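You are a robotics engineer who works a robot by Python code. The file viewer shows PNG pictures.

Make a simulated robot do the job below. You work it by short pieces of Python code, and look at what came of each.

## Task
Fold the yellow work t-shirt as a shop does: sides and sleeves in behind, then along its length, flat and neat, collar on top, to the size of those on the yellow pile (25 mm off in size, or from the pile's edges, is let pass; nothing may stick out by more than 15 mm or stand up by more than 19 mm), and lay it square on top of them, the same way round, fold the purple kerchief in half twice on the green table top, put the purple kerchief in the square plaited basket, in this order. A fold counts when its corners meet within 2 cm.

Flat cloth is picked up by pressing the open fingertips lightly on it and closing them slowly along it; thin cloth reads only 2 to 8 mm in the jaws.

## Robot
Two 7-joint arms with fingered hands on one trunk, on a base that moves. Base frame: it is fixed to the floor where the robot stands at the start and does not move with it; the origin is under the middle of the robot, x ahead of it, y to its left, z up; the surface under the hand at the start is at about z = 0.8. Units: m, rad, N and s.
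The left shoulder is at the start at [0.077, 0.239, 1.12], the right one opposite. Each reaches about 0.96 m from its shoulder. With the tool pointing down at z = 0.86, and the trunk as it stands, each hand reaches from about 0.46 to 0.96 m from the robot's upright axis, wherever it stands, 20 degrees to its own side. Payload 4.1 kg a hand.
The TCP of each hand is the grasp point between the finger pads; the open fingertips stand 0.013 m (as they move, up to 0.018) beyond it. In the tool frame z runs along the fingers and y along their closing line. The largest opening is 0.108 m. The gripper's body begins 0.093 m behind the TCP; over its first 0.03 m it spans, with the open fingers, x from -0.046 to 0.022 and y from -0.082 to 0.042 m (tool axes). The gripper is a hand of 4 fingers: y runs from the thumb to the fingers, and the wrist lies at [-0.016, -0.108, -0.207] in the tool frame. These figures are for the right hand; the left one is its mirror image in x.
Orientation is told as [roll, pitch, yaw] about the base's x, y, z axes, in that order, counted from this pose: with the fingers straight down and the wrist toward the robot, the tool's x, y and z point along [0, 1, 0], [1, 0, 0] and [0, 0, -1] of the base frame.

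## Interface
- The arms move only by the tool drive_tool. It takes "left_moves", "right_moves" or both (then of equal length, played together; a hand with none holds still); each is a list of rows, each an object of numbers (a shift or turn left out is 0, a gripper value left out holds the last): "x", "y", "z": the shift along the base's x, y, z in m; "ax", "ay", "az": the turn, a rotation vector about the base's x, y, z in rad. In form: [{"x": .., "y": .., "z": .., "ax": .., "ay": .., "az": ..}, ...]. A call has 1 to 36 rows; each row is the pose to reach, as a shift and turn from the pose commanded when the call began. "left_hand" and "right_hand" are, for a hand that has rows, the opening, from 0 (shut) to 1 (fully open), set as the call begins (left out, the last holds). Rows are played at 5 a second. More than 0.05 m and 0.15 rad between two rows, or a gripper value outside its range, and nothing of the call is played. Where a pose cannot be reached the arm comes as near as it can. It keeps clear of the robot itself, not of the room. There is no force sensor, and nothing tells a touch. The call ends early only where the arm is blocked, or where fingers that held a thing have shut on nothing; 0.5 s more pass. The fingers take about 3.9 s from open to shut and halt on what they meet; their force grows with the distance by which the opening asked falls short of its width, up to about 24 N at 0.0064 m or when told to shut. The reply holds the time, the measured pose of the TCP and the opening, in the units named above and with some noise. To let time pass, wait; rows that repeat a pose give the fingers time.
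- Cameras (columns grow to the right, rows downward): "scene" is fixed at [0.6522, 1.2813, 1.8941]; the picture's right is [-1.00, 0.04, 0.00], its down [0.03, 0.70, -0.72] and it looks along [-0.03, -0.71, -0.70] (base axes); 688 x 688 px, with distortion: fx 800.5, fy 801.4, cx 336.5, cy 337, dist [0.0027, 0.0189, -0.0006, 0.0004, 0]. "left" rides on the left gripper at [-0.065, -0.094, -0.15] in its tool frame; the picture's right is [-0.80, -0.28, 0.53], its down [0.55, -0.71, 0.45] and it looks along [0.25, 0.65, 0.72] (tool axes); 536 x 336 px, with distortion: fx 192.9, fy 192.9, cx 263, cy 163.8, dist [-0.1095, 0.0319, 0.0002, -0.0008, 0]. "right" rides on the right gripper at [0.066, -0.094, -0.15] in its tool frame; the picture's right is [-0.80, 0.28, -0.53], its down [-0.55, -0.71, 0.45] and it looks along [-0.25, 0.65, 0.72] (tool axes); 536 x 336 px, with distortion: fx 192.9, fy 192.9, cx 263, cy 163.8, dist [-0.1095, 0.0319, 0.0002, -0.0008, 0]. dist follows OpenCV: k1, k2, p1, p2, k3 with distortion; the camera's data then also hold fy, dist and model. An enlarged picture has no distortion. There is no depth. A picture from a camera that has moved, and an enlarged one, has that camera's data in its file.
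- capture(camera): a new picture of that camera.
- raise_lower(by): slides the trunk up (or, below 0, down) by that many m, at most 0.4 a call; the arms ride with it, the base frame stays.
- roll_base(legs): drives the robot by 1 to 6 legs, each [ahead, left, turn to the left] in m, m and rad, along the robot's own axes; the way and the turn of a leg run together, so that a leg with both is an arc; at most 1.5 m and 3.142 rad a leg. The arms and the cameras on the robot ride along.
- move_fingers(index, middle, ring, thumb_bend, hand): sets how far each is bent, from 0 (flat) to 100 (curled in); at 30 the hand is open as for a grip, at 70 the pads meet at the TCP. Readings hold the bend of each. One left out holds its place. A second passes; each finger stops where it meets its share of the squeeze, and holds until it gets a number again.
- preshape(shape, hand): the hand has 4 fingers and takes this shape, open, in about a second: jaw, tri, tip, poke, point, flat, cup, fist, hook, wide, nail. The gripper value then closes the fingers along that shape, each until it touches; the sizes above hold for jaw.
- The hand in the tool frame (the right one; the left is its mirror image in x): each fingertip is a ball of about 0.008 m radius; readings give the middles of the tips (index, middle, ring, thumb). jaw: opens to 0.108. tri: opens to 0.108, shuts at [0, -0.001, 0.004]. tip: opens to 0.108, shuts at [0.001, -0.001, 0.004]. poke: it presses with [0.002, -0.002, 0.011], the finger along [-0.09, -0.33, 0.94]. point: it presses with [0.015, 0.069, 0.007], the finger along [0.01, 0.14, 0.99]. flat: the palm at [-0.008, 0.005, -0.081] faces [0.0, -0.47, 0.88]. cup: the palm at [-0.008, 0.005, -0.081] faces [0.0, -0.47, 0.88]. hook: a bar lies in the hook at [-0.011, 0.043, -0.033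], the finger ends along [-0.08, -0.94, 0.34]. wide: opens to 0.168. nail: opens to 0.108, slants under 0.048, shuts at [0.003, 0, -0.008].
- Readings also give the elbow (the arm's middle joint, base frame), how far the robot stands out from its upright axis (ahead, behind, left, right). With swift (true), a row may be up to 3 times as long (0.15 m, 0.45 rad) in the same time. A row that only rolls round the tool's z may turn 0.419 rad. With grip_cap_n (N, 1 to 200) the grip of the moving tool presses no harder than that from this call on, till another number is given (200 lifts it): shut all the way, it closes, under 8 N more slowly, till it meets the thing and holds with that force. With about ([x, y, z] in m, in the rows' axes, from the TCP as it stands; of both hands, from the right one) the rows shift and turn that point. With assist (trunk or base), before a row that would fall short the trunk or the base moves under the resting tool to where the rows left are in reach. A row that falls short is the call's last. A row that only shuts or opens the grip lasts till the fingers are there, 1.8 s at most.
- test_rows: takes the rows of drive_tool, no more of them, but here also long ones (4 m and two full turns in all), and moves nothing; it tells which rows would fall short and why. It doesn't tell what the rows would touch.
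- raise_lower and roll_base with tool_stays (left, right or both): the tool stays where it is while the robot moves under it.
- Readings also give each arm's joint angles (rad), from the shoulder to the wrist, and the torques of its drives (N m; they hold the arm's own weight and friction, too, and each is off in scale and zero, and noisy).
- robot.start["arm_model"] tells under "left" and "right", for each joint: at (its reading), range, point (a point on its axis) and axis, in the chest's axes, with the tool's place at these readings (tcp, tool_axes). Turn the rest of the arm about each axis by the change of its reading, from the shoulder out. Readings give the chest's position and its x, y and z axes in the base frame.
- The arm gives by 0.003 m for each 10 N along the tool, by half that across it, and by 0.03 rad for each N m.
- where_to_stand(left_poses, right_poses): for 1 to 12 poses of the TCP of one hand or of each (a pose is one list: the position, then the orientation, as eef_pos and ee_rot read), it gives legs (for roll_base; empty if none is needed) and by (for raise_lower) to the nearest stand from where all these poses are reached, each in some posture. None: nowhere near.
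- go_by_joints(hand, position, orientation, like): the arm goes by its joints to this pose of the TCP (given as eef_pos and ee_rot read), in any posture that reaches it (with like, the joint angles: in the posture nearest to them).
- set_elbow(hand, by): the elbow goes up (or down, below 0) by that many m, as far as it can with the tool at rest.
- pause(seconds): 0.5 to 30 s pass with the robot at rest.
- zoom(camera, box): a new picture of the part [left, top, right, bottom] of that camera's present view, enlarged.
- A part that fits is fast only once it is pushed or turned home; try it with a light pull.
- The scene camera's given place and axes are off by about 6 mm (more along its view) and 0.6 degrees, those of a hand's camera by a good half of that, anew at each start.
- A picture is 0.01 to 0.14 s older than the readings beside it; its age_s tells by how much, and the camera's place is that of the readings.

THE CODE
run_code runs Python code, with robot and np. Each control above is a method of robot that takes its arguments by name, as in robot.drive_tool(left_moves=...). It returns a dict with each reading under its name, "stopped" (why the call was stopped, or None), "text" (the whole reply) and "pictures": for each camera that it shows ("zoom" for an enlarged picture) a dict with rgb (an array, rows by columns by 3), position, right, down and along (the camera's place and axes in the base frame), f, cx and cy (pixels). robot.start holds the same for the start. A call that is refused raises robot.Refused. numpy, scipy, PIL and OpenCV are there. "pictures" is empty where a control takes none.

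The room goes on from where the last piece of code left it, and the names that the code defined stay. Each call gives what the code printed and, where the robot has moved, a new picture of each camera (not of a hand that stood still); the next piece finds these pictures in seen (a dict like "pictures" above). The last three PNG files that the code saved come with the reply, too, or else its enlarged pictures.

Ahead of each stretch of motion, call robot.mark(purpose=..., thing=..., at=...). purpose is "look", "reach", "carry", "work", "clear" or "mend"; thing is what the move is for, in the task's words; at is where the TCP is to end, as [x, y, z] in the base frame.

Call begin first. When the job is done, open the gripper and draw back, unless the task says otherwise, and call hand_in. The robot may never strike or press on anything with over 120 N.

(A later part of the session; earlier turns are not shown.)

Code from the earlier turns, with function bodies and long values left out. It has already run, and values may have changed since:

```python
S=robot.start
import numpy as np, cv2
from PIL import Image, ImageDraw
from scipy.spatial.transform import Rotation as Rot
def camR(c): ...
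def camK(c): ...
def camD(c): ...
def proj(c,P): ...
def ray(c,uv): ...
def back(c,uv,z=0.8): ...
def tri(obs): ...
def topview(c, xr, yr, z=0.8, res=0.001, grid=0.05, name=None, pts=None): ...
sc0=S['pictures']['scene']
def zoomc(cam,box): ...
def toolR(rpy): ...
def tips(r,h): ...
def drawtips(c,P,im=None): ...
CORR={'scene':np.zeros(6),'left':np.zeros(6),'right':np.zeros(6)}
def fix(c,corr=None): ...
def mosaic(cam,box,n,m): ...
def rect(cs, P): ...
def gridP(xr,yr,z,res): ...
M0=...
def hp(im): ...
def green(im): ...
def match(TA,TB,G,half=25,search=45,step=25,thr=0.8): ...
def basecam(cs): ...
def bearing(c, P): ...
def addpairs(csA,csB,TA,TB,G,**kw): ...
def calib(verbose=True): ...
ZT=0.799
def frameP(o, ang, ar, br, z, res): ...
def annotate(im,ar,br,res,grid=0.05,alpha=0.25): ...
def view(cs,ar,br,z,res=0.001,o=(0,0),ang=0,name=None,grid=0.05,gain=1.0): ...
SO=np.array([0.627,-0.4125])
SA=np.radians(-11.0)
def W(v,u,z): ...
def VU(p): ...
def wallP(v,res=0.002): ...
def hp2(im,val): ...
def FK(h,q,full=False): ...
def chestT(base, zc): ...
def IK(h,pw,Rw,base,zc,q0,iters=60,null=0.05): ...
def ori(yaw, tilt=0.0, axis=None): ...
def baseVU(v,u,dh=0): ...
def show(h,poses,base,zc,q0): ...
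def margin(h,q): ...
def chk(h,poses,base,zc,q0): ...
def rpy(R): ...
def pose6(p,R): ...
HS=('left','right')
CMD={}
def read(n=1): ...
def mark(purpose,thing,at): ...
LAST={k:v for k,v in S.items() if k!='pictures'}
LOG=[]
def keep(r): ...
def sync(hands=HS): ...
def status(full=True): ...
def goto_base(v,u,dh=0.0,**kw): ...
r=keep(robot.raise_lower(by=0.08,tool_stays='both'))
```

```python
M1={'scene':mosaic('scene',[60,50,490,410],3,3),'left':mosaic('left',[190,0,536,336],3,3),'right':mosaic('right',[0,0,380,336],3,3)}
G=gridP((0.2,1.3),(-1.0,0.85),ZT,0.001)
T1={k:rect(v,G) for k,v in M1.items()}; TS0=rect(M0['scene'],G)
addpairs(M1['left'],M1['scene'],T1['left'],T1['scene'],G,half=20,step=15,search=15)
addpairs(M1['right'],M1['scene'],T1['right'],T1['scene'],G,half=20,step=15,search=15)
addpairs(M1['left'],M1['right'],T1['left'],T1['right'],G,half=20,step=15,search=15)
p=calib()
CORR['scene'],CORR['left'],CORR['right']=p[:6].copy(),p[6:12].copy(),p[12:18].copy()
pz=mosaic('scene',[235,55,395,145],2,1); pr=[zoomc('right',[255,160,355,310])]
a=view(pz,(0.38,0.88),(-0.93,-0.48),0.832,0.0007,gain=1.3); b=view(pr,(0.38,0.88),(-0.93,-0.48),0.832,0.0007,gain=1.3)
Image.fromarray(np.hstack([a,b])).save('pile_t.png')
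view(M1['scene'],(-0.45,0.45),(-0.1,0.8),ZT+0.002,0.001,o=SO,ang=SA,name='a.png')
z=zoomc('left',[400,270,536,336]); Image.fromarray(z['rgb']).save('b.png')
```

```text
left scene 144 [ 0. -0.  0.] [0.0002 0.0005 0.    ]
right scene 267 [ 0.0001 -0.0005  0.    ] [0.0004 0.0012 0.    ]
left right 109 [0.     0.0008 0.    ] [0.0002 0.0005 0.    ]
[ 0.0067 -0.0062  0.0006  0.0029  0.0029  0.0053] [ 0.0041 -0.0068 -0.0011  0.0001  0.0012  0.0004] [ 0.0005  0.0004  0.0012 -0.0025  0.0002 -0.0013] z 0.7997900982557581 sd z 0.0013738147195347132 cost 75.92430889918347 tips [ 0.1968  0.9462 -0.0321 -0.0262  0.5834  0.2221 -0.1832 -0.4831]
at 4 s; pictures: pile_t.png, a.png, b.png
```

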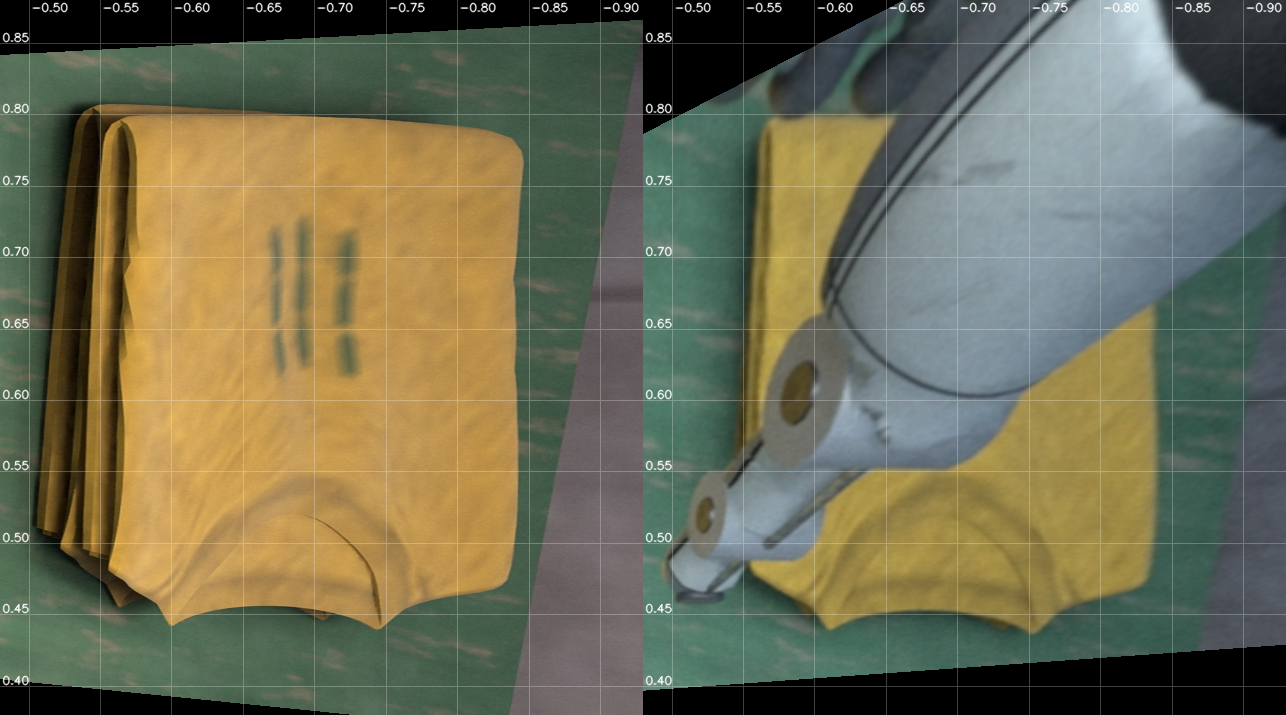

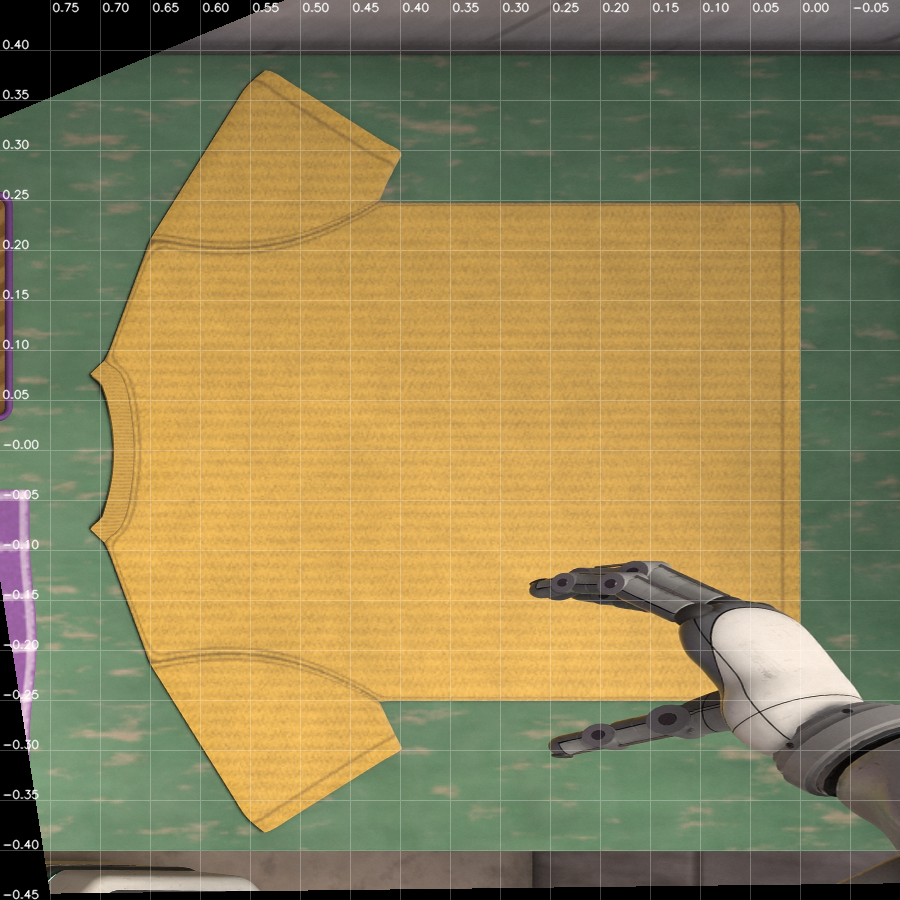

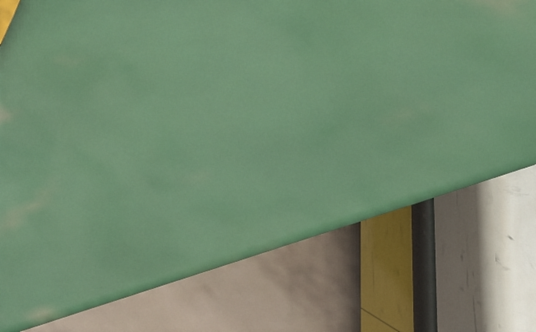

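```python
ZT=0.800
def mkrows(h,poses):
    p0,R0_=CMD[h]; rows=[]
    for p,R in poses:
        d=np.array(p)-p0; a=Rot.from_matrix(R@R0_.T).as_rotvec()
        rows.append(dict(x=float(d[0]),y=float(d[1]),z=float(d[2]),ax=float(a[0]),ay=float(a[1]),az=float(a[2])))
    return rows
def slerp(Ra,Rb,t): return Rot.from_rotvec(Rot.from_matrix(Rb@Ra.T).as_rotvec()*t).as_matrix()@Ra
def ease(t): return t*t*(3-2*t)
def line(a,b,n,e=True):
    ts=np.arange(1,n+1)/n
    if e: ts=0.5*ts+0.5*ease(ts)
    return [(a[0]+(b[0]-a[0])*t,slerp(a[1],b[1],t)) for t in ts]
def bez(a,ctrl,b,n,rot_end=0.85):
    P=[a[0]]+list(ctrl)+[b[0]]; out=[]
    for t in np.arange(1,n+1)/n:
        s=0.5*t+0.5*ease(t); Q=[np.array(x) for x in P]
        while len(Q)>1: Q=[Q[i]*(1-s)+Q[i+1]*s for i in range(len(Q)-1)]
        k=min(1,t/rot_end); out.append((Q[0],slerp(a[1],b[1],0.6*k+0.4*ease(k))))
    return out
def steps(h,poses):
    pr=[CMD[h]]+list(poses)
    return max(np.linalg.norm(pr[i+1][0]-pr[i][0]) for i in range(len(poses))),max(Rot.from_matrix(pr[i+1][1]@pr[i][1].T).magnitude() for i in range(len(poses)))
def test(L=None,R=None):
    kw={}
    if L: kw['left_moves']=mkrows('left',L); print('L steps',np.round(steps('left',L),3))
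    if R: kw['right_moves']=mkrows('right',R); print('R steps',np.round(steps('right',R),3))
    r=robot.test_rows(**kw); t=r['text']; ok='every row is in reach' in r
    print('\n'.join(x for x in t.split('\n') if 'fingertips' not in x)); return ok
def drive(L=None,R=None,lh=None,rh=None,**kw):
    if L: kw['left_moves']=mkrows('left',L)
    if R: kw['right_moves']=mkrows('right',R)
    if lh is not None: kw['left_hand']=float(lh)
    if rh is not None: kw['right_hand']=float(rh)
    r=keep(robot.drive_tool(**kw))
    if r['stopped']:
        print('STOPPED',r['stopped']); print(r['text'].split('left_eef_pos')[0]); sync([h for h,x in (('left',L),('right',R)) if x])
    else:
        if L: CMD['left']=L[-1]
        if R: CMD['right']=R[-1]
    return r
gL=(W(-0.3435,0.529,0.845),ori(SA-0.15)); gR=(W(-0.216,0.021,0.845),ori(SA))
L=bez(CMD['left'],[W(-0.3435,0.529,0.96)],gL,12); R=bez(CMD['right'],[W(-0.216,0.021,0.98)],gR,12)
if test(L,R):
    mark('reach','yellow work t-shirt',W(-0.3435,0.529,0.817))
    drive(L,R,0.37,0.37); status(); print(LAST['left_fingertips'],LAST['right_fingertips'],LAST['left_bend'])
```

```text
L steps [0.023 0.016]
R steps [0.031 0.001]
every row is in reach
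t 7.5 stopped None base vu [-0.7542  0.0995] dh -0.009 chest z 1.1994
  left vu [-0.3446  0.5282] z 0.8468 rot [ 0.     0.003 -0.342] w 0.0408 err [-0.0012 -0.0005  0.0018] tipz [0.8349 0.8343 0.8381 0.836 ]
     q [-0.36, 0.852, 0.127, 2.431, 0.709, -1.267, 0.335] elbow [-0.012, 0.352, 0.961] tq [2.26, 13.48, 6.82, 4.58, -1.19, 0.79, 0.11]
  right vu [-0.2173  0.0201] z 0.8467 rot [-0.002  0.    -0.196] w 0.0402 err [-0.0015 -0.0006  0.0017] tipz [0.8354 0.8345 0.8391 0.8358]
     q [1.079, 0.771, -1.203, 2.037, -2.52, 1.489, -1.684] elbow [0.218, -0.665, 1.103] tq [21.05, 4.57, 9.61, 1.84, 0.08, -0.2, -0.37]
[[-0.0087, 0.0282, 0.0038], [0.0098, 0.0281, 0.0044], [0.0267, 0.0287, 0.0006], [0.0024, -0.0292, 0.0029]] [[0.0089, 0.027, 0.0033], [-0.01, 0.0267, 0.0042], [-0.0274, 0.0278, -0.0003], [-0.0021, -0.0278, 0.0029]] [55.0, 55.0, 55.0, 54.0]
at 8 s; pictures: scene, right, left
```

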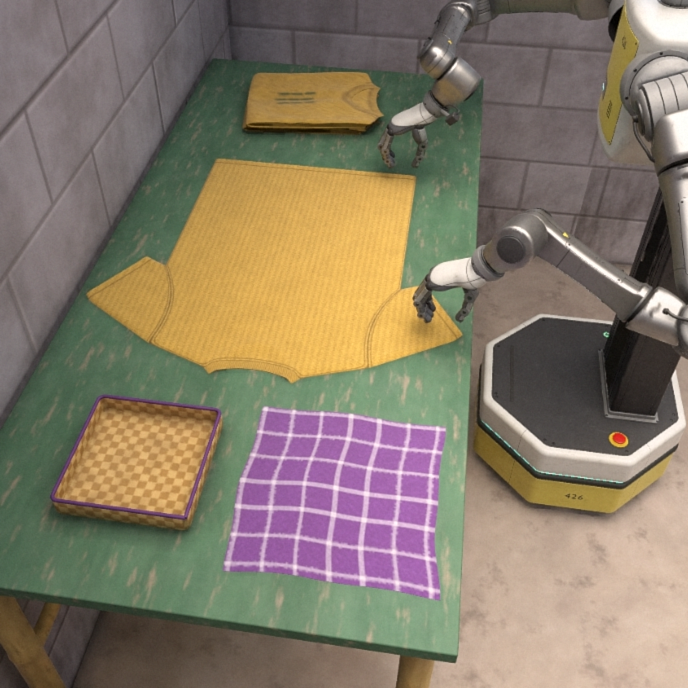

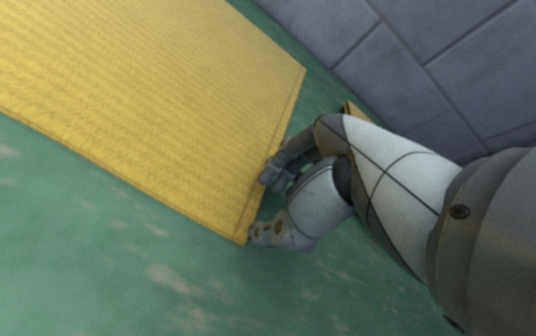

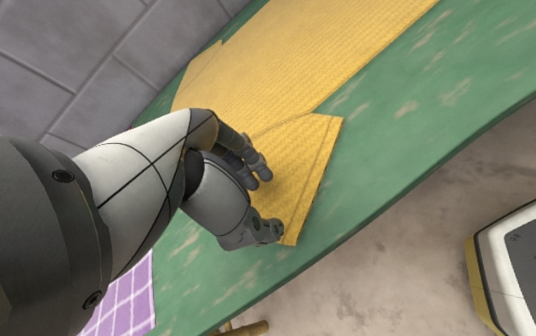

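```python
sync()
M2={'left':mosaic('left',[200,0,536,336],2,2),'right':mosaic('right',[0,0,380,336],2,2)}
G=gridP((0.2,1.3),(-1.0,0.85),ZT,0.001)
T2={k:rect(v,G) for k,v in M2.items()}; TS1=rect(M1['scene'],G)
addpairs(M2['left'],M1['scene'],T2['left'],TS1,G,half=18,step=10,search=12)
addpairs(M2['right'],M1['scene'],T2['right'],TS1,G,half=18,step=10,search=12)
addpairs(M2['left'],M2['right'],T2['left'],T2['right'],G,half=18,step=10,search=12)
p=calib()
CORR['scene'],CORR['left'],CORR['right']=p[:6].copy(),p[6:12].copy(),p[12:18].copy()
a=view(M2['left'],(-0.42,-0.22),(0.40,0.62),ZT+0.002,0.0004,o=SO,ang=SA,grid=0.02); b=view(M2['right'],(-0.32,-0.12),(-0.06,0.16),ZT+0.002,0.0004,o=SO,ang=SA,grid=0.02)
Image.fromarray(np.hstack([a,b])).save('a.png')
print(VU(tips(LAST,'left')),VU(tips(LAST,'right')))
z=zoomc('left',[170,240,400,336]); Image.fromarray(z['rgb']).save('b.png')
```

```text
left scene 225 [0.0012 0.0005 0.    ] [0.0006 0.0011 0.    ]
right scene 231 [0.0007 0.0006 0.    ] [0.0012 0.0014 0.    ]
left right 4 [ 0.0013 -0.0004  0.    ] [0.0003 0.0012 0.    ]
[ 0.0071 -0.0059  0.0013  0.0036  0.0027  0.0033] [ 0.0056 -0.0071 -0.0008 -0.0018  0.0011 -0.0002] [ 0.0007  0.0008  0.0017 -0.0035 -0.0015 -0.0018] z 0.8004562463754161 sd z 0.001258318836162156 cost 105.70839777151511 tips [-0.1371  0.6217 -0.514  -0.2676  0.7263  0.1482 -0.1514 -0.4926]
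[[-0.3181  0.5154]
 [-0.3154  0.5337]
 [-0.3123  0.5504]
 [-0.3731  0.535 ]] [[-0.1903  0.0289]
 [-0.1907  0.01  ]
 [-0.1896 -0.0074]
 [-0.2451  0.0181]]
at 8 s; pictures: a.png, b.png
```

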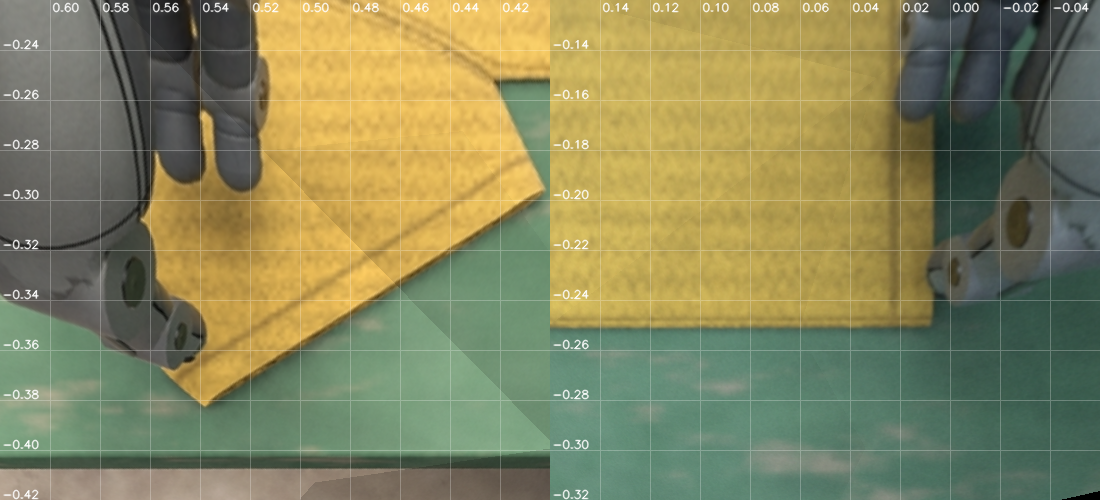

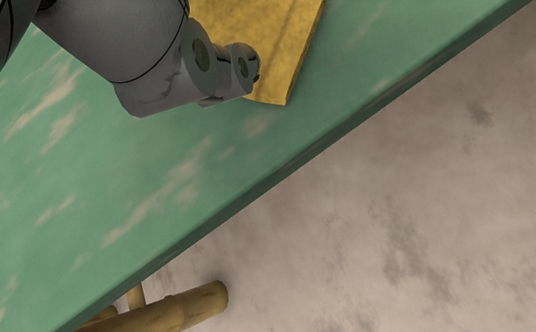

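```python
gL=(W(-0.3435,0.531,0.8125),ori(SA-0.15,-0.015)); gR=(W(-0.216,0.025,0.8125),ori(SA,-0.015))
L=line(CMD['left'],gL,5); R=line(CMD['right'],gR,5)
if test(L,R):
    drive(L,R); status(); print(LAST['left_fingertips'],LAST['right_fingertips'])
    a=zoomc('left',[215,140,335,260]); b=zoomc('right',[200,140,320,260])
    Image.fromarray(np.hstack([a['rgb'][:330],b['rgb'][:330]])).save('a.png')
```

```text
L steps [0.009 0.004]
R steps [0.009 0.004]
every row is in reach
t 9.0 stopped None base vu [-0.7542  0.0995] dh -0.009 chest z 1.1996
  left vu [-0.3437  0.5308] z 0.8140 rot [ 0.004 -0.017 -0.342] w 0.0411 err [-0.0002 -0.0002  0.0015] tipz [0.8026 0.8021 0.806  0.8026]
     q [-0.38, 0.798, 0.082, 2.368, 0.644, -1.182, 0.278] elbow [-0.025, 0.339, 0.948] tq [1.87, 11.77, 5.45, 4.55, -1.14, 0.38, 0.02]
  right vu [-0.2162  0.0246] z 0.8141 rot [ 0.005 -0.017 -0.188] w 0.0405 err [-0.0002 -0.0004  0.0016] tipz [0.8016 0.8023 0.8067 0.8027]
     q [1.035, 0.742, -1.243, 2.002, -2.604, 1.44, -1.665] elbow [0.214, -0.66, 1.084] tq [18.95, 4.02, 7.81, 1.51, 0.36, -0.16, -0.36]
[[-0.0087, 0.0282, 0.0038], [0.0098, 0.0281, 0.0044], [0.0267, 0.0287, 0.0006], [0.0024, -0.0292, 0.0029]] [[0.0077, 0.027, 0.005], [-0.01, 0.0267, 0.0042], [-0.0274, 0.0278, -0.0003], [-0.0021, -0.0278, 0.0029]]
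at 9 s; pictures: scene, right, left, a.png
```

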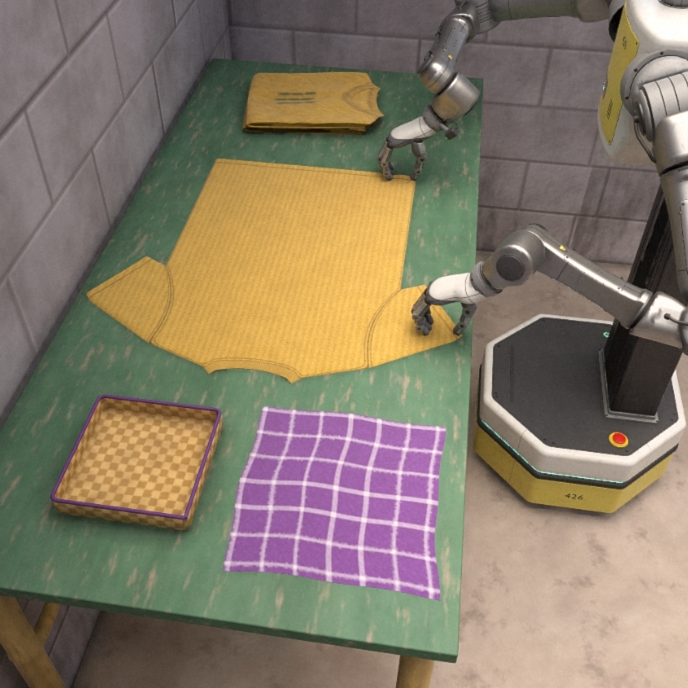

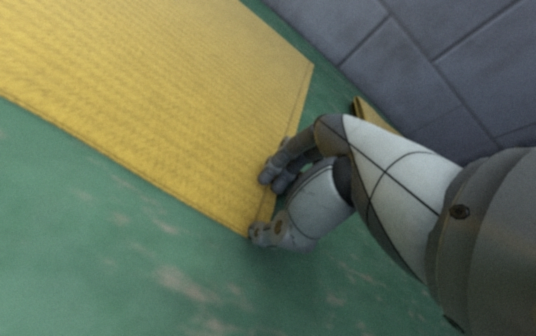

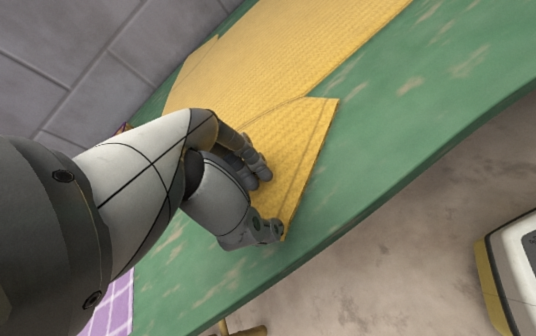

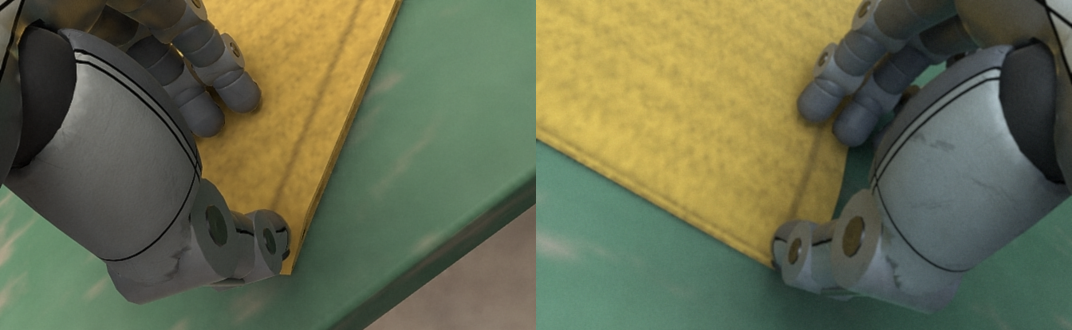

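```python
def shifted(h,d,n,hold=0,e=False):
    p,R=CMD[h]; o=line(CMD[h],(p+np.array(d),R),n,e); return o+[o[-1]]*hold
def closeup(name='a.png',hands=HS):
    B={'left':[215,140,335,260],'right':[200,140,320,260]}
    Image.fromarray(np.hstack([zoomc(h,B[h])['rgb'][:330] for h in hands])).save(name)
dl=CMD['left'][1][:,1].copy(); dl[2]=0; dr=CMD['right'][1][:,1].copy(); dr[2]=0
mark('work','yellow work t-shirt',CMD['left'][0]+0.018*dl)
drive(shifted('left',0.018*dl,7,2),shifted('right',0.018*dr,7,2),0,0); status(); print(LAST['left_fingertips'],LAST['right_fingertips'])
closeup()
def scenezoom(pts,name,half=45):
    c=fix(dict(sc0,cam='scene')); o=[]
    for p in pts:
        u,v=proj(c,p)[0]; u=np.clip(u,half,688-half); v=np.clip(v,half,688-half)
        o.append(zoomc('scene',[u-half,v-half,u+half,v+half])['rgb'])
    im=Image.fromarray(np.hstack(o)); im=im.resize((im.width*3//4,im.height*3//4),Image.LANCZOS); im.save(name)
scenezoom([CMD['left'][0],CMD['right'][0]],'b.png')
```

```text
t 11.3 stopped None base vu [-0.7542  0.0995] dh -0.009 chest z 1.1991
  left vu [-0.3253  0.5286] z 0.8151 rot [ 0.004 -0.017 -0.342] w 0.0 err [0.0004 0.0002 0.0026] tipz [0.8022 0.8018 0.8075 0.8021]
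     q [-0.323, 0.805, 0.056, 2.34, 0.641, -1.201, 0.293] elbow [-0.0049, 0.337, 0.943] tq [0.83, 12.46, 5.03, 3.7, -0.74, 0.29, -0.02]
  right vu [-0.1978  0.0251] z 0.8149 rot [ 0.007 -0.017 -0.188] w 0.0 err [0.0002 0.0001 0.0024] tipz [0.8035 0.8019 0.8056 0.803 ]
     q [1.04, 0.737, -1.225, 1.948, -2.588, 1.408, -1.707] elbow [0.216, -0.658, 1.085] tq [17.78, 3.56, 6.85, 1.75, 0.68, 0.0, -0.37]
[[-0.0089, 0.0036, 0.0049], [0.009, 0.0045, 0.0054], [0.0268, -0.0002, -0.0003], [-0.0012, -0.0088, 0.0048]] [[0.009, 0.0027, 0.0035], [-0.0107, 0.0027, 0.005], [-0.0269, -0.0001, 0.0011], [0.0004, -0.0136, 0.0037]]
at 12 s; pictures: scene, right, left, a.png, b.png
```

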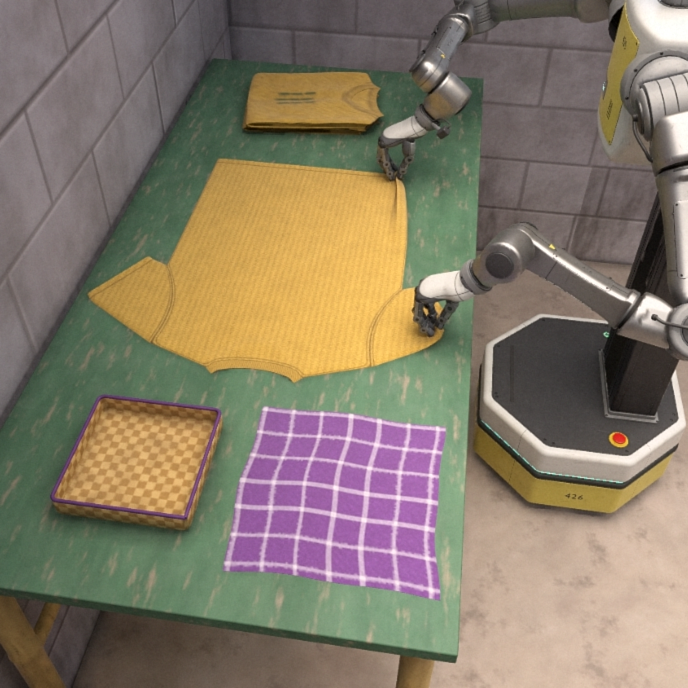

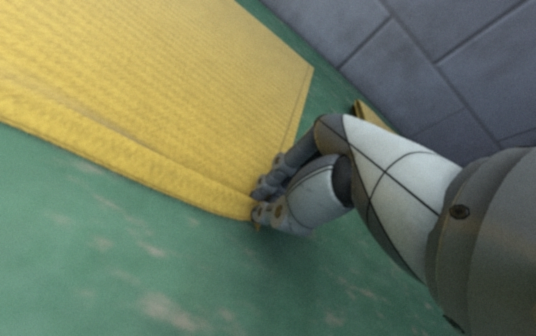

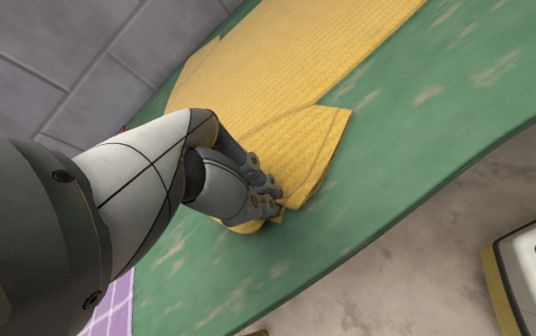

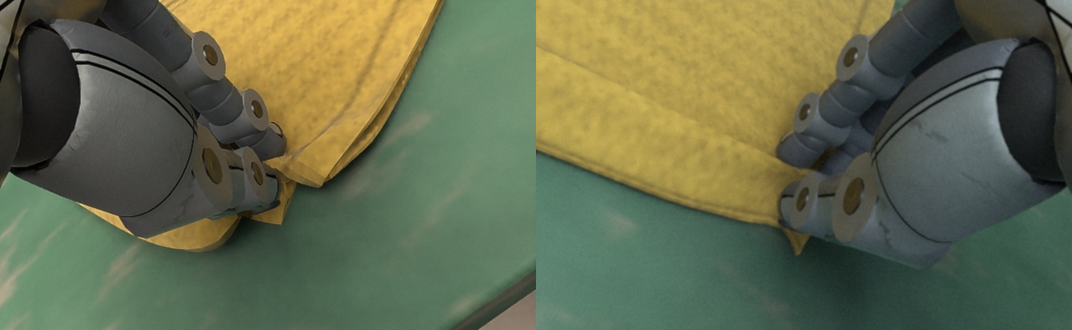

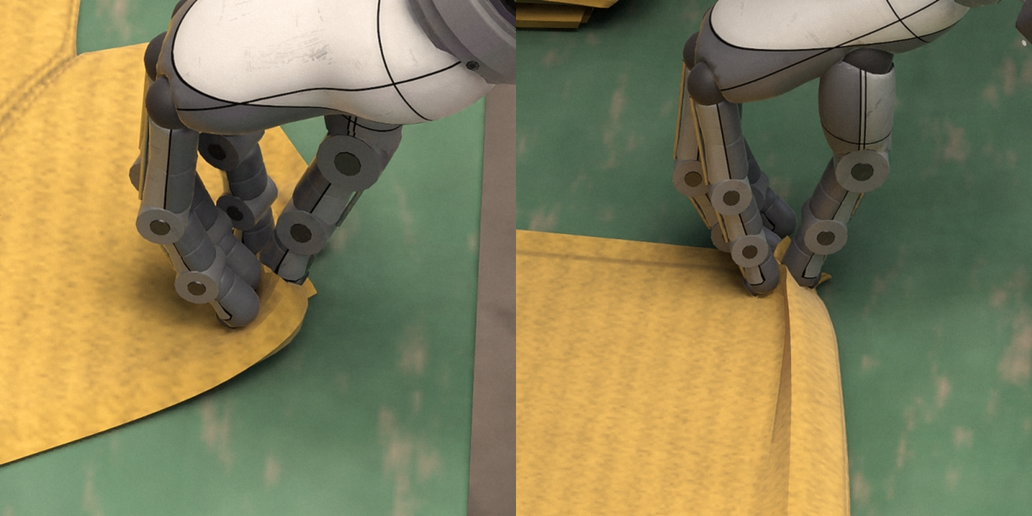

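```python
def snap(box=[60,120,490,410],n=2,m=2): return mosaic('scene',box,n,m)
def outline(cs,z=0.804,ar=(-0.45,0.42),br=(-0.1,0.78),eps=2.5):
    G=frameP(SO,SA,ar,br,z,0.001); im,_=rect(cs,G); f=im.astype(float)
    m=((f[...,0]>f[...,1]*1.1)&(f[...,0]>f[...,2]*1.8)).astype(np.uint8)
    m=cv2.morphologyEx(m,cv2.MORPH_OPEN,np.ones((3,3),np.uint8))
    cn=max(cv2.findContours(m,cv2.RETR_EXTERNAL,cv2.CHAIN_APPROX_NONE)[0],key=cv2.contourArea)
    ap=cv2.approxPolyDP(cn,eps,True)[:,0]; return VU(G[ap[:,1],ap[:,0]]),m
def edges(m,us,ar=(-0.45,0.42),br=(-0.1,0.78)):
    for u in us:
        c=int(round((br[1]-u)/0.001)); r=np.where(m[:,c])[0]
        if len(r): print('u %.2f far %.3f near %.3f w %.3f'%(u,ar[1]-r[0]*0.001,ar[1]-r[-1]*0.001,(r[-1]-r[0])*0.001))
o,m=outline(M1['scene']); edges(m,[0.03,0.2,0.35]); print(o[o[:,1]>0.69])
cs=snap(); o,m=outline(cs); edges(m,[0.03,0.2,0.35]); print(o[o[:,1]>0.69])
```

```text
u 0.03 far 0.245 near -0.157 w 0.402
u 0.20 far 0.245 near -0.250 w 0.495
u 0.35 far 0.246 near -0.250 w 0.496
[[ 0.095  0.696]
 [ 0.076  0.713]
 [ 0.052  0.698]
 [ 0.014  0.691]
 [-0.021  0.691]
 [-0.067  0.702]
 [-0.08   0.713]
 [-0.104  0.694]]
u 0.03 far 0.241 near -0.215 w 0.456
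u 0.20 far 0.242 near -0.244 w 0.486
u 0.35 far 0.242 near -0.252 w 0.494
[[ 0.094  0.694]
 [ 0.073  0.711]
 [ 0.046  0.696]
 [-0.053  0.694]
 [-0.069  0.699]
 [-0.085  0.71 ]
 [-0.109  0.691]]
at 15 s; pictures: 124_zoom.png, 125_zoom.png, 126_zoom.png
```

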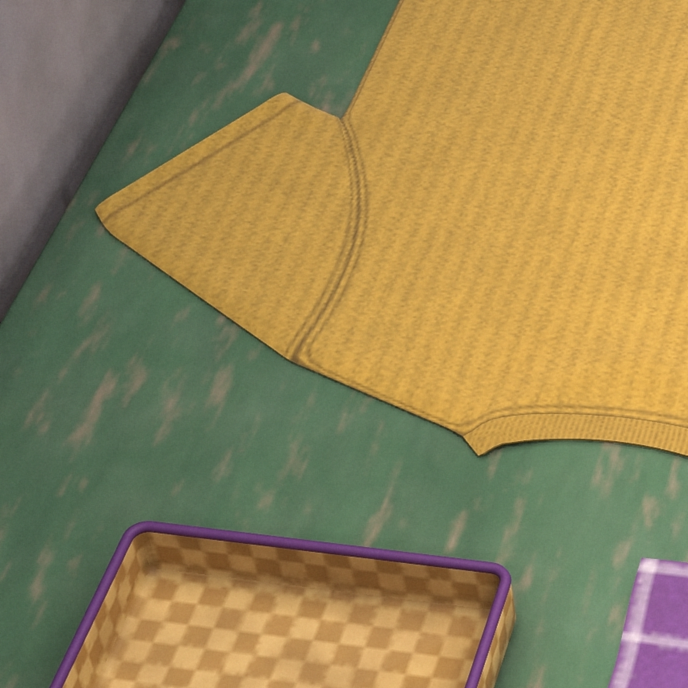

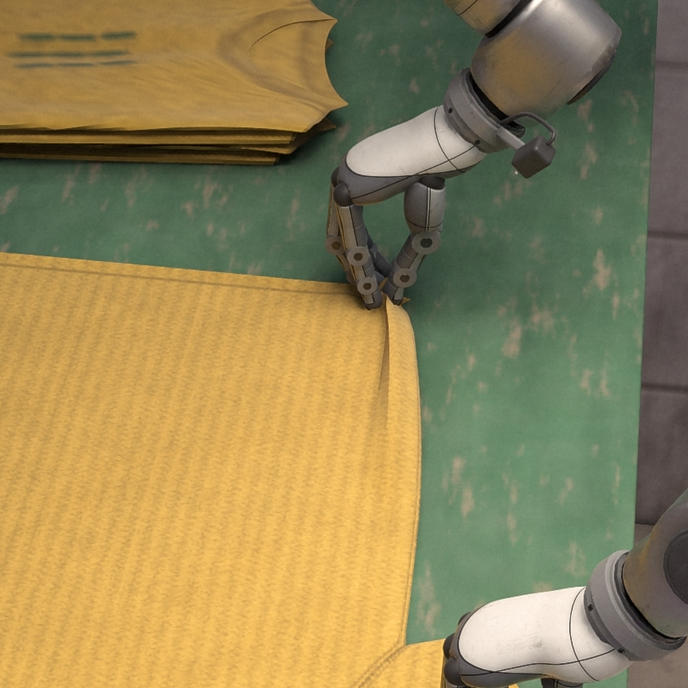

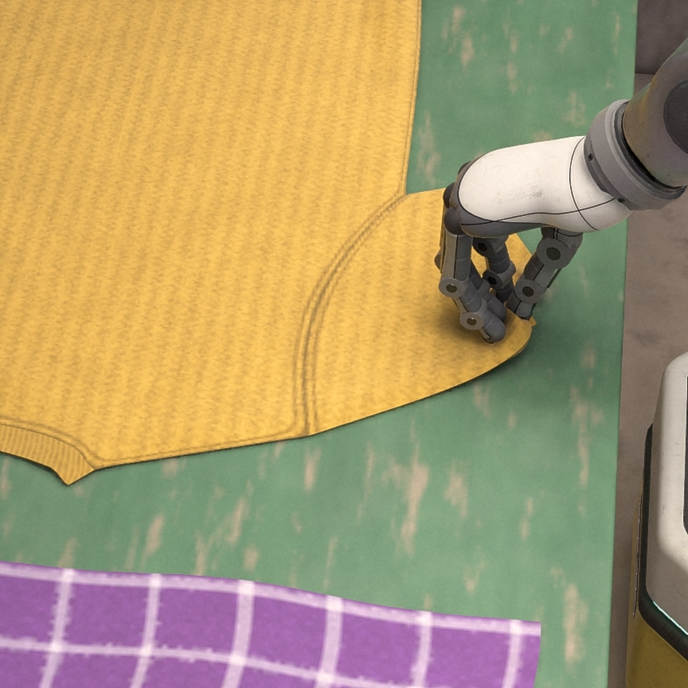

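```python
def arc(v0,v1,u0,u1,z0,z1,phis,rprof=((0,45,90,135,180),(1,0.78,0.87,0.90,1))):
    from scipy.interpolate import PchipInterpolator as PC
    vc=(v0+v1)/2; Lh=(v1-v0)/2; k=PC(*rprof)(phis); f=np.radians(phis)
    return [W(vc-Lh*kk*np.cos(a),u0+(u1-u0)*a/np.pi,z0+(z1-z0)*a/np.pi+abs(Lh)*kk*np.sin(a)) for a,kk in zip(f,k)]
N=28
ts=np.arange(1,N+1)/N; ph=180*(0.6*ts+0.4*ease(ts))
phh=180*np.clip((ph-5)/160,0,1)
prof=((0,20,45,90,135,180),(1,0.88,0.80,0.87,0.90,1))
PLs=arc(-0.3253,0.025,0.5286,0.5286,0.815,0.826,ph,prof); PRs=arc(-0.1978,-0.094,0.025,0.025,0.815,0.826,phh,((0,45,90,135,180),(1,0.92,0.95,1.0,1)))
FL=[(p,ori(SA-0.15+0.25*a/180,-0.015+0.40*a/180)) for p,a in zip(PLs,ph)]
FR=[(p,ori(SA,-0.015+0.65*a/180)) for p,a in zip(PRs,phh)]
if test(FL,FR):
    mark('work','yellow work t-shirt',FL[-1][0])
    drive(FL[:15],FR[:15]); status()
    Image.fromarray(zoomc('scene',[250,120,490,400])['rgb']).save('a.png')
```

```text
L steps [0.021 0.02 ]
R steps [0.008 0.031]
every row is in reach
t 23.6 stopped None base vu [-0.7542  0.0995] dh -0.009 chest z 1.1986
  left vu [-0.1291  0.5291] z 0.9737 rot [-0.004  0.194 -0.211] w 0.0 err [0.0005 0.0004 0.0007] tipz [0.9608 0.9598 0.9659 0.9627]
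     q [0.534, 0.991, -0.183, 1.904, 0.963, -1.667, 0.524] elbow [0.267, 0.306, 1.042] tq [17.02, 15.39, 7.6, 3.38, -1.25, 0.6, 0.0]
  right vu [-0.1334  0.024 ] z 0.8690 rot [ 0.002  0.36  -0.188] w 0.0 err [-0.0001 -0.001  -0.001 ] tipz [0.8552 0.8579 0.86   0.8612]
     q [1.19, 0.681, -1.127, 1.473, -2.033, 1.4, -2.149] elbow [0.254, -0.63, 1.128] tq [24.52, 5.08, 10.2, 0.97, 0.63, -0.38, -0.32]
at 24 s; pictures: scene, right, left, a.png
```

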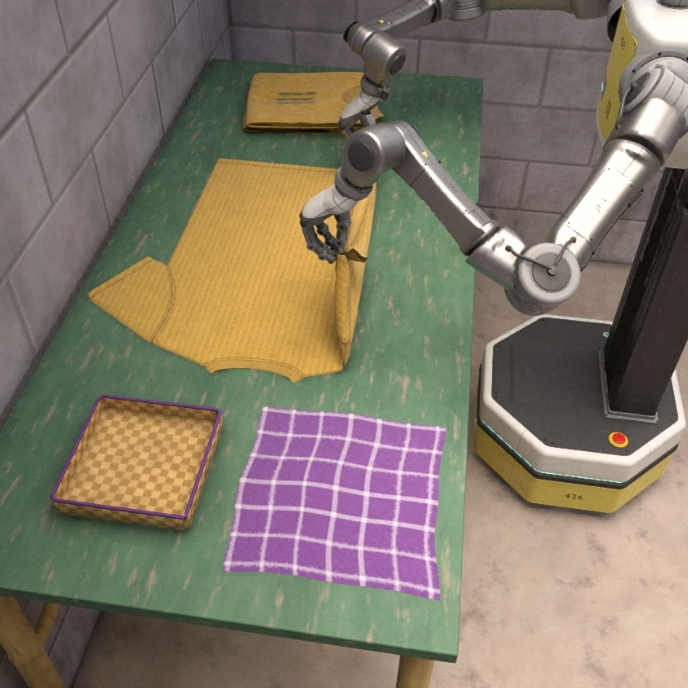

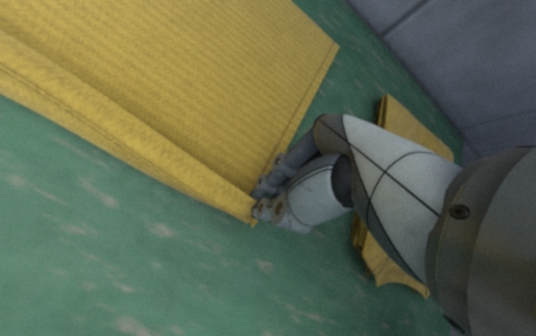

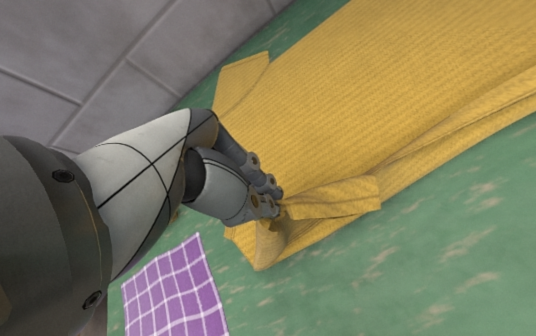

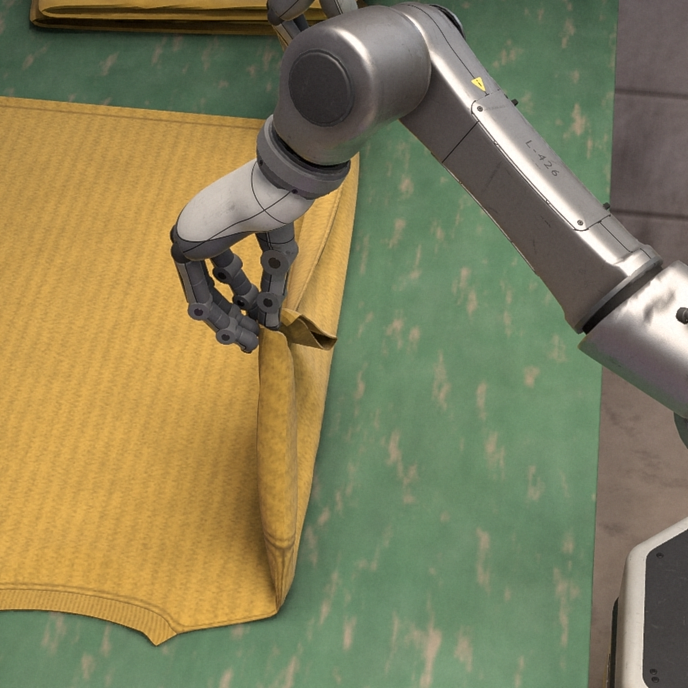

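```python
a=zoomc('left',[215,90,536,300]); b=zoomc('right',[0,20,330,260])
im=Image.fromarray(np.hstack([a['rgb'][:330],b['rgb'][:330]])); im.resize((im.width*4//3,im.height*4//3),Image.LANCZOS).save('a.png')
```

```text
at 28 s; pictures: a.png
```

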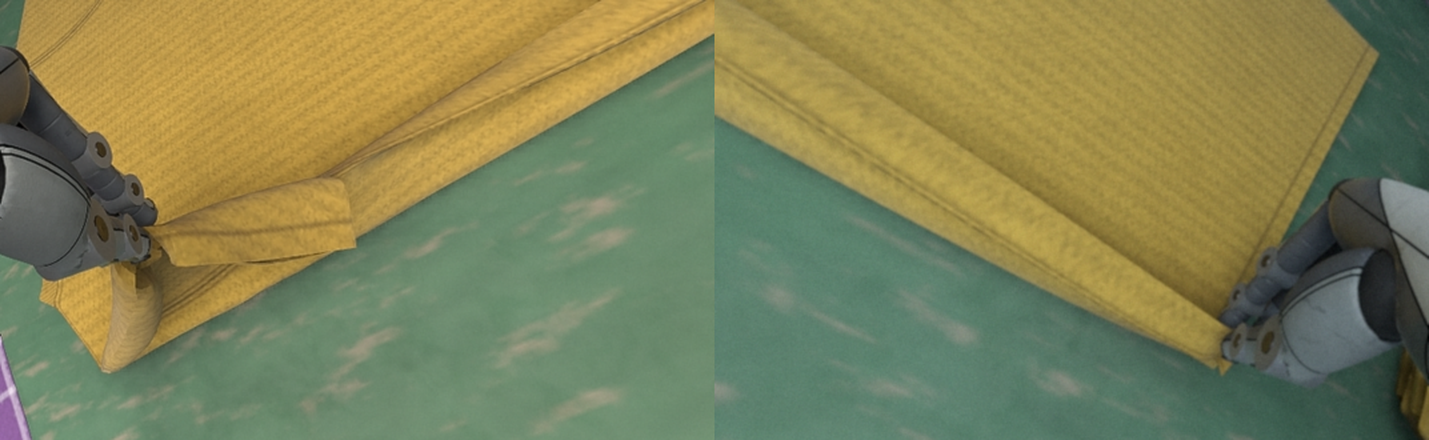

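```python
drive(FL[15:],FR[15:]); status()
def handviews(name='b.png'):
    a=zoomc('left',[190,70,536,300]); b=zoomc('right',[0,40,340,280])
    im=Image.fromarray(np.hstack([a['rgb'][:330],b['rgb'][:330]])); im.resize((im.width*5//4,im.height*5//4),Image.LANCZOS).save(name)
Image.fromarray(zoomc('scene',[170,120,450,400])['rgb']).save('a.png'); handviews()
```

```text
t 35.2 stopped None base vu [-0.7542  0.0995] dh -0.009 chest z 1.1986
  left vu [0.025 0.529] z 0.8262 rot [ 0.044  0.379 -0.087] w 0.0 err [0.0001 0.0004 0.0002] tipz [0.8127 0.8122 0.8196 0.817 ]
     q [0.974, 0.641, -0.553, 0.81, 0.829, -1.347, 0.25] elbow [0.382, 0.139, 1.065] tq [25.68, 11.63, 4.47, 3.87, -1.04, 0.47, -0.01]
  right vu [-0.0941  0.0245] z 0.8254 rot [ 0.002  0.634 -0.189] w 0.0 err [-0.0002 -0.0005 -0.0006] tipz [0.8112 0.814  0.8165 0.8202]
     q [1.206, 0.482, -1.122, 0.93, -1.852, 1.443, -2.512] elbow [0.284, -0.564, 1.106] tq [27.13, 5.37, 8.36, 1.3, 0.98, -0.2, -0.4]
at 36 s; pictures: scene, right, left, a.png, b.png
```

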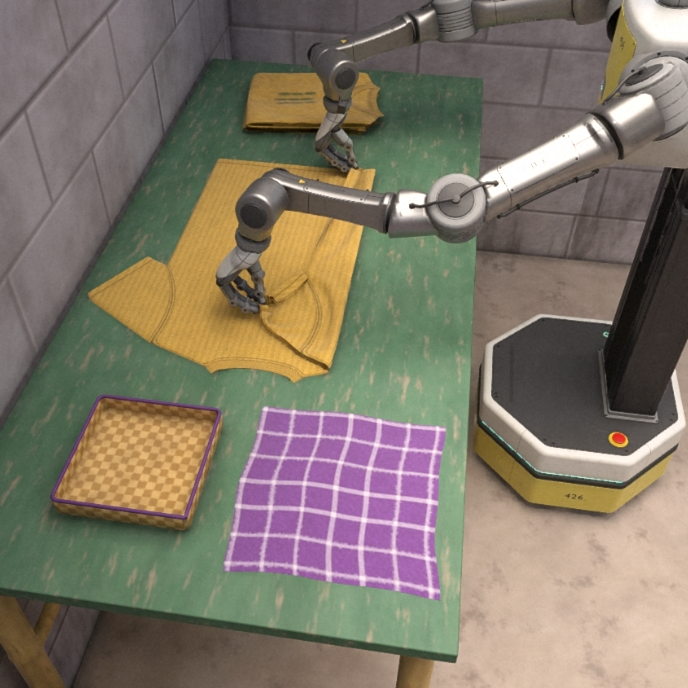

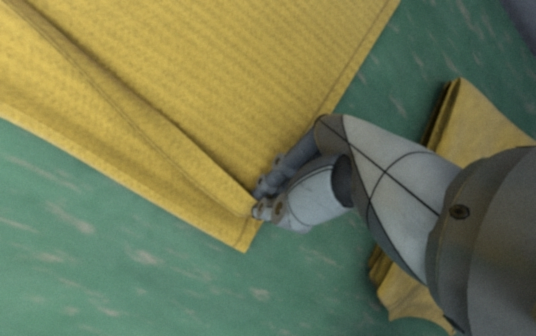

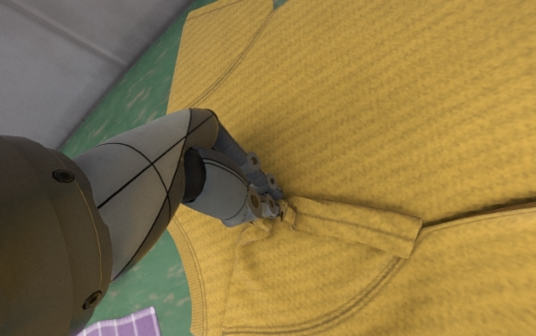

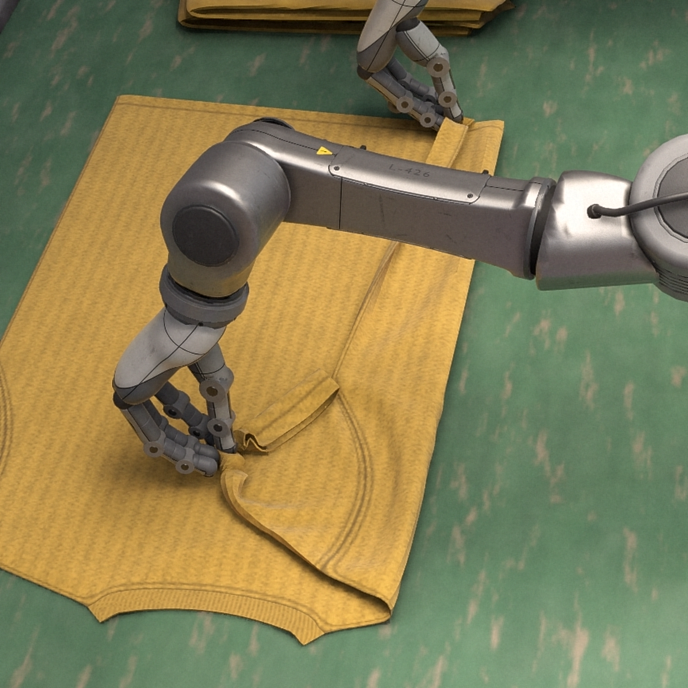

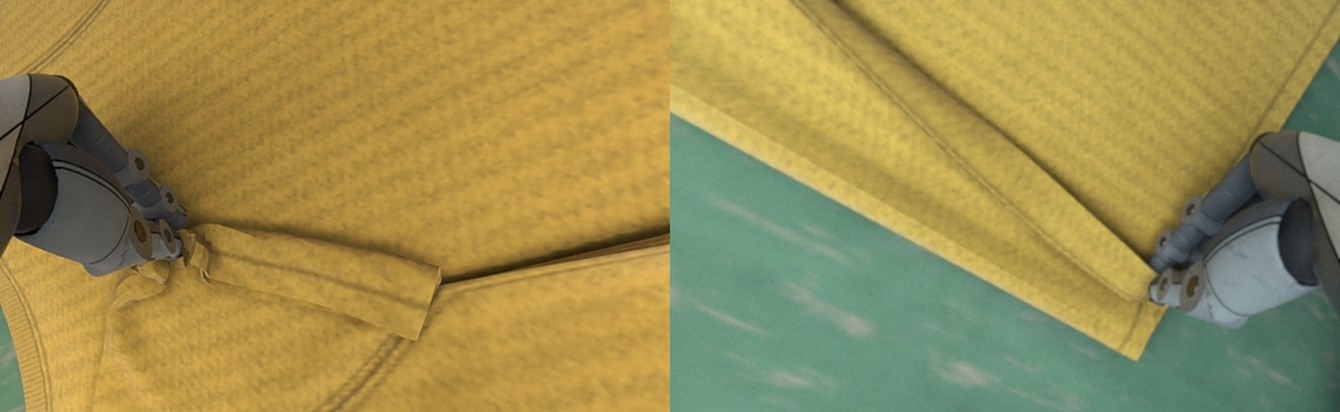

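```python
cs=snap(); o,m=outline(cs); edges(m,[0.02,0.05,0.1,0.2,0.3,0.35,0.45,0.5,0.55,0.6,0.65]); print(o[o[:,1]>0.66])
view(cs,(-0.25,0.42),(-0.08,0.78),0.805,0.001,o=SO,ang=SA,name='a.png')
```

```text
u 0.02 far 0.241 near -0.149 w 0.390
u 0.05 far 0.241 near -0.149 w 0.390
u 0.10 far 0.242 near 0.137 w 0.105
u 0.20 far 0.242 near -0.043 w 0.285
u 0.30 far 0.242 near -0.148 w 0.390
u 0.35 far 0.243 near -0.147 w 0.390
u 0.45 far 0.322 near -0.146 w 0.468
u 0.50 far 0.354 near -0.146 w 0.500
u 0.55 far 0.367 near -0.146 w 0.513
u 0.60 far 0.293 near -0.145 w 0.438
u 0.65 far 0.212 near -0.143 w 0.355
[[ 0.094  0.694]
 [ 0.073  0.711]
 [ 0.042  0.695]
 [ 0.005  0.689]
 [-0.052  0.694]
 [-0.072  0.701]
 [-0.084  0.711]
 [-0.097  0.697]
 [-0.14   0.678]]
at 40 s; pictures: a.png
```

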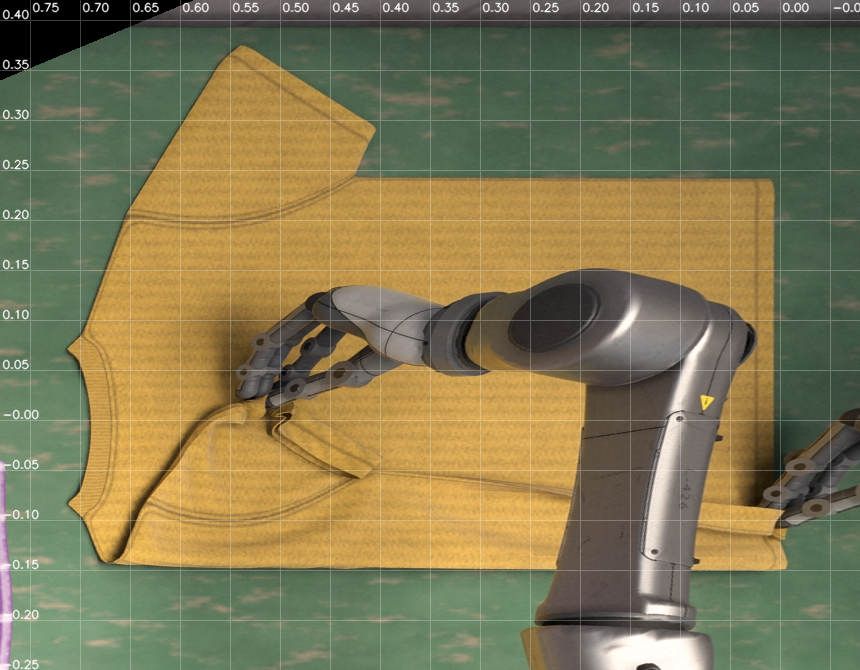

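```python
eL=(W(0.065,0.529,0.850),ori(SA+0.05,0.10)); eR=(W(-0.052,0.025,0.850),ori(SA,0.25))
L=bez(CMD['left'],[W(0.045,0.529,0.829)],eL,9,1.0); R=bez(CMD['right'],[W(-0.072,0.025,0.830)],eR,9,1.0)
if test(L,R):
    mark('clear','yellow work t-shirt',eL[0])
    drive(L,R,0.33,0.33); status(False)
    Image.fromarray(zoomc('scene',[170,120,450,400])['rgb']).save('a.png'); handviews()
```

```text
L steps [0.007 0.038]
R steps [0.007 0.051]
every row is in reach
t 46.5 stopped None base vu [-0.7542  0.0995] dh -0.009 chest z 1.1993
  left vu [0.0651 0.5289] z 0.8501 rot [ 0.009  0.096 -0.141] w 0.036 err [ 0.0001 -0.0001  0.0001] tipz [0.836  0.8351 0.8406 0.8415]
  right vu [-0.052   0.0244] z 0.8499 rot [ 0.005  0.25  -0.188] w 0.0351 err [-0.0001 -0.0006 -0.0001] tipz [0.8324 0.8313 0.8354 0.845 ]
at 46 s; pictures: scene, right, left, a.png, b.png
```

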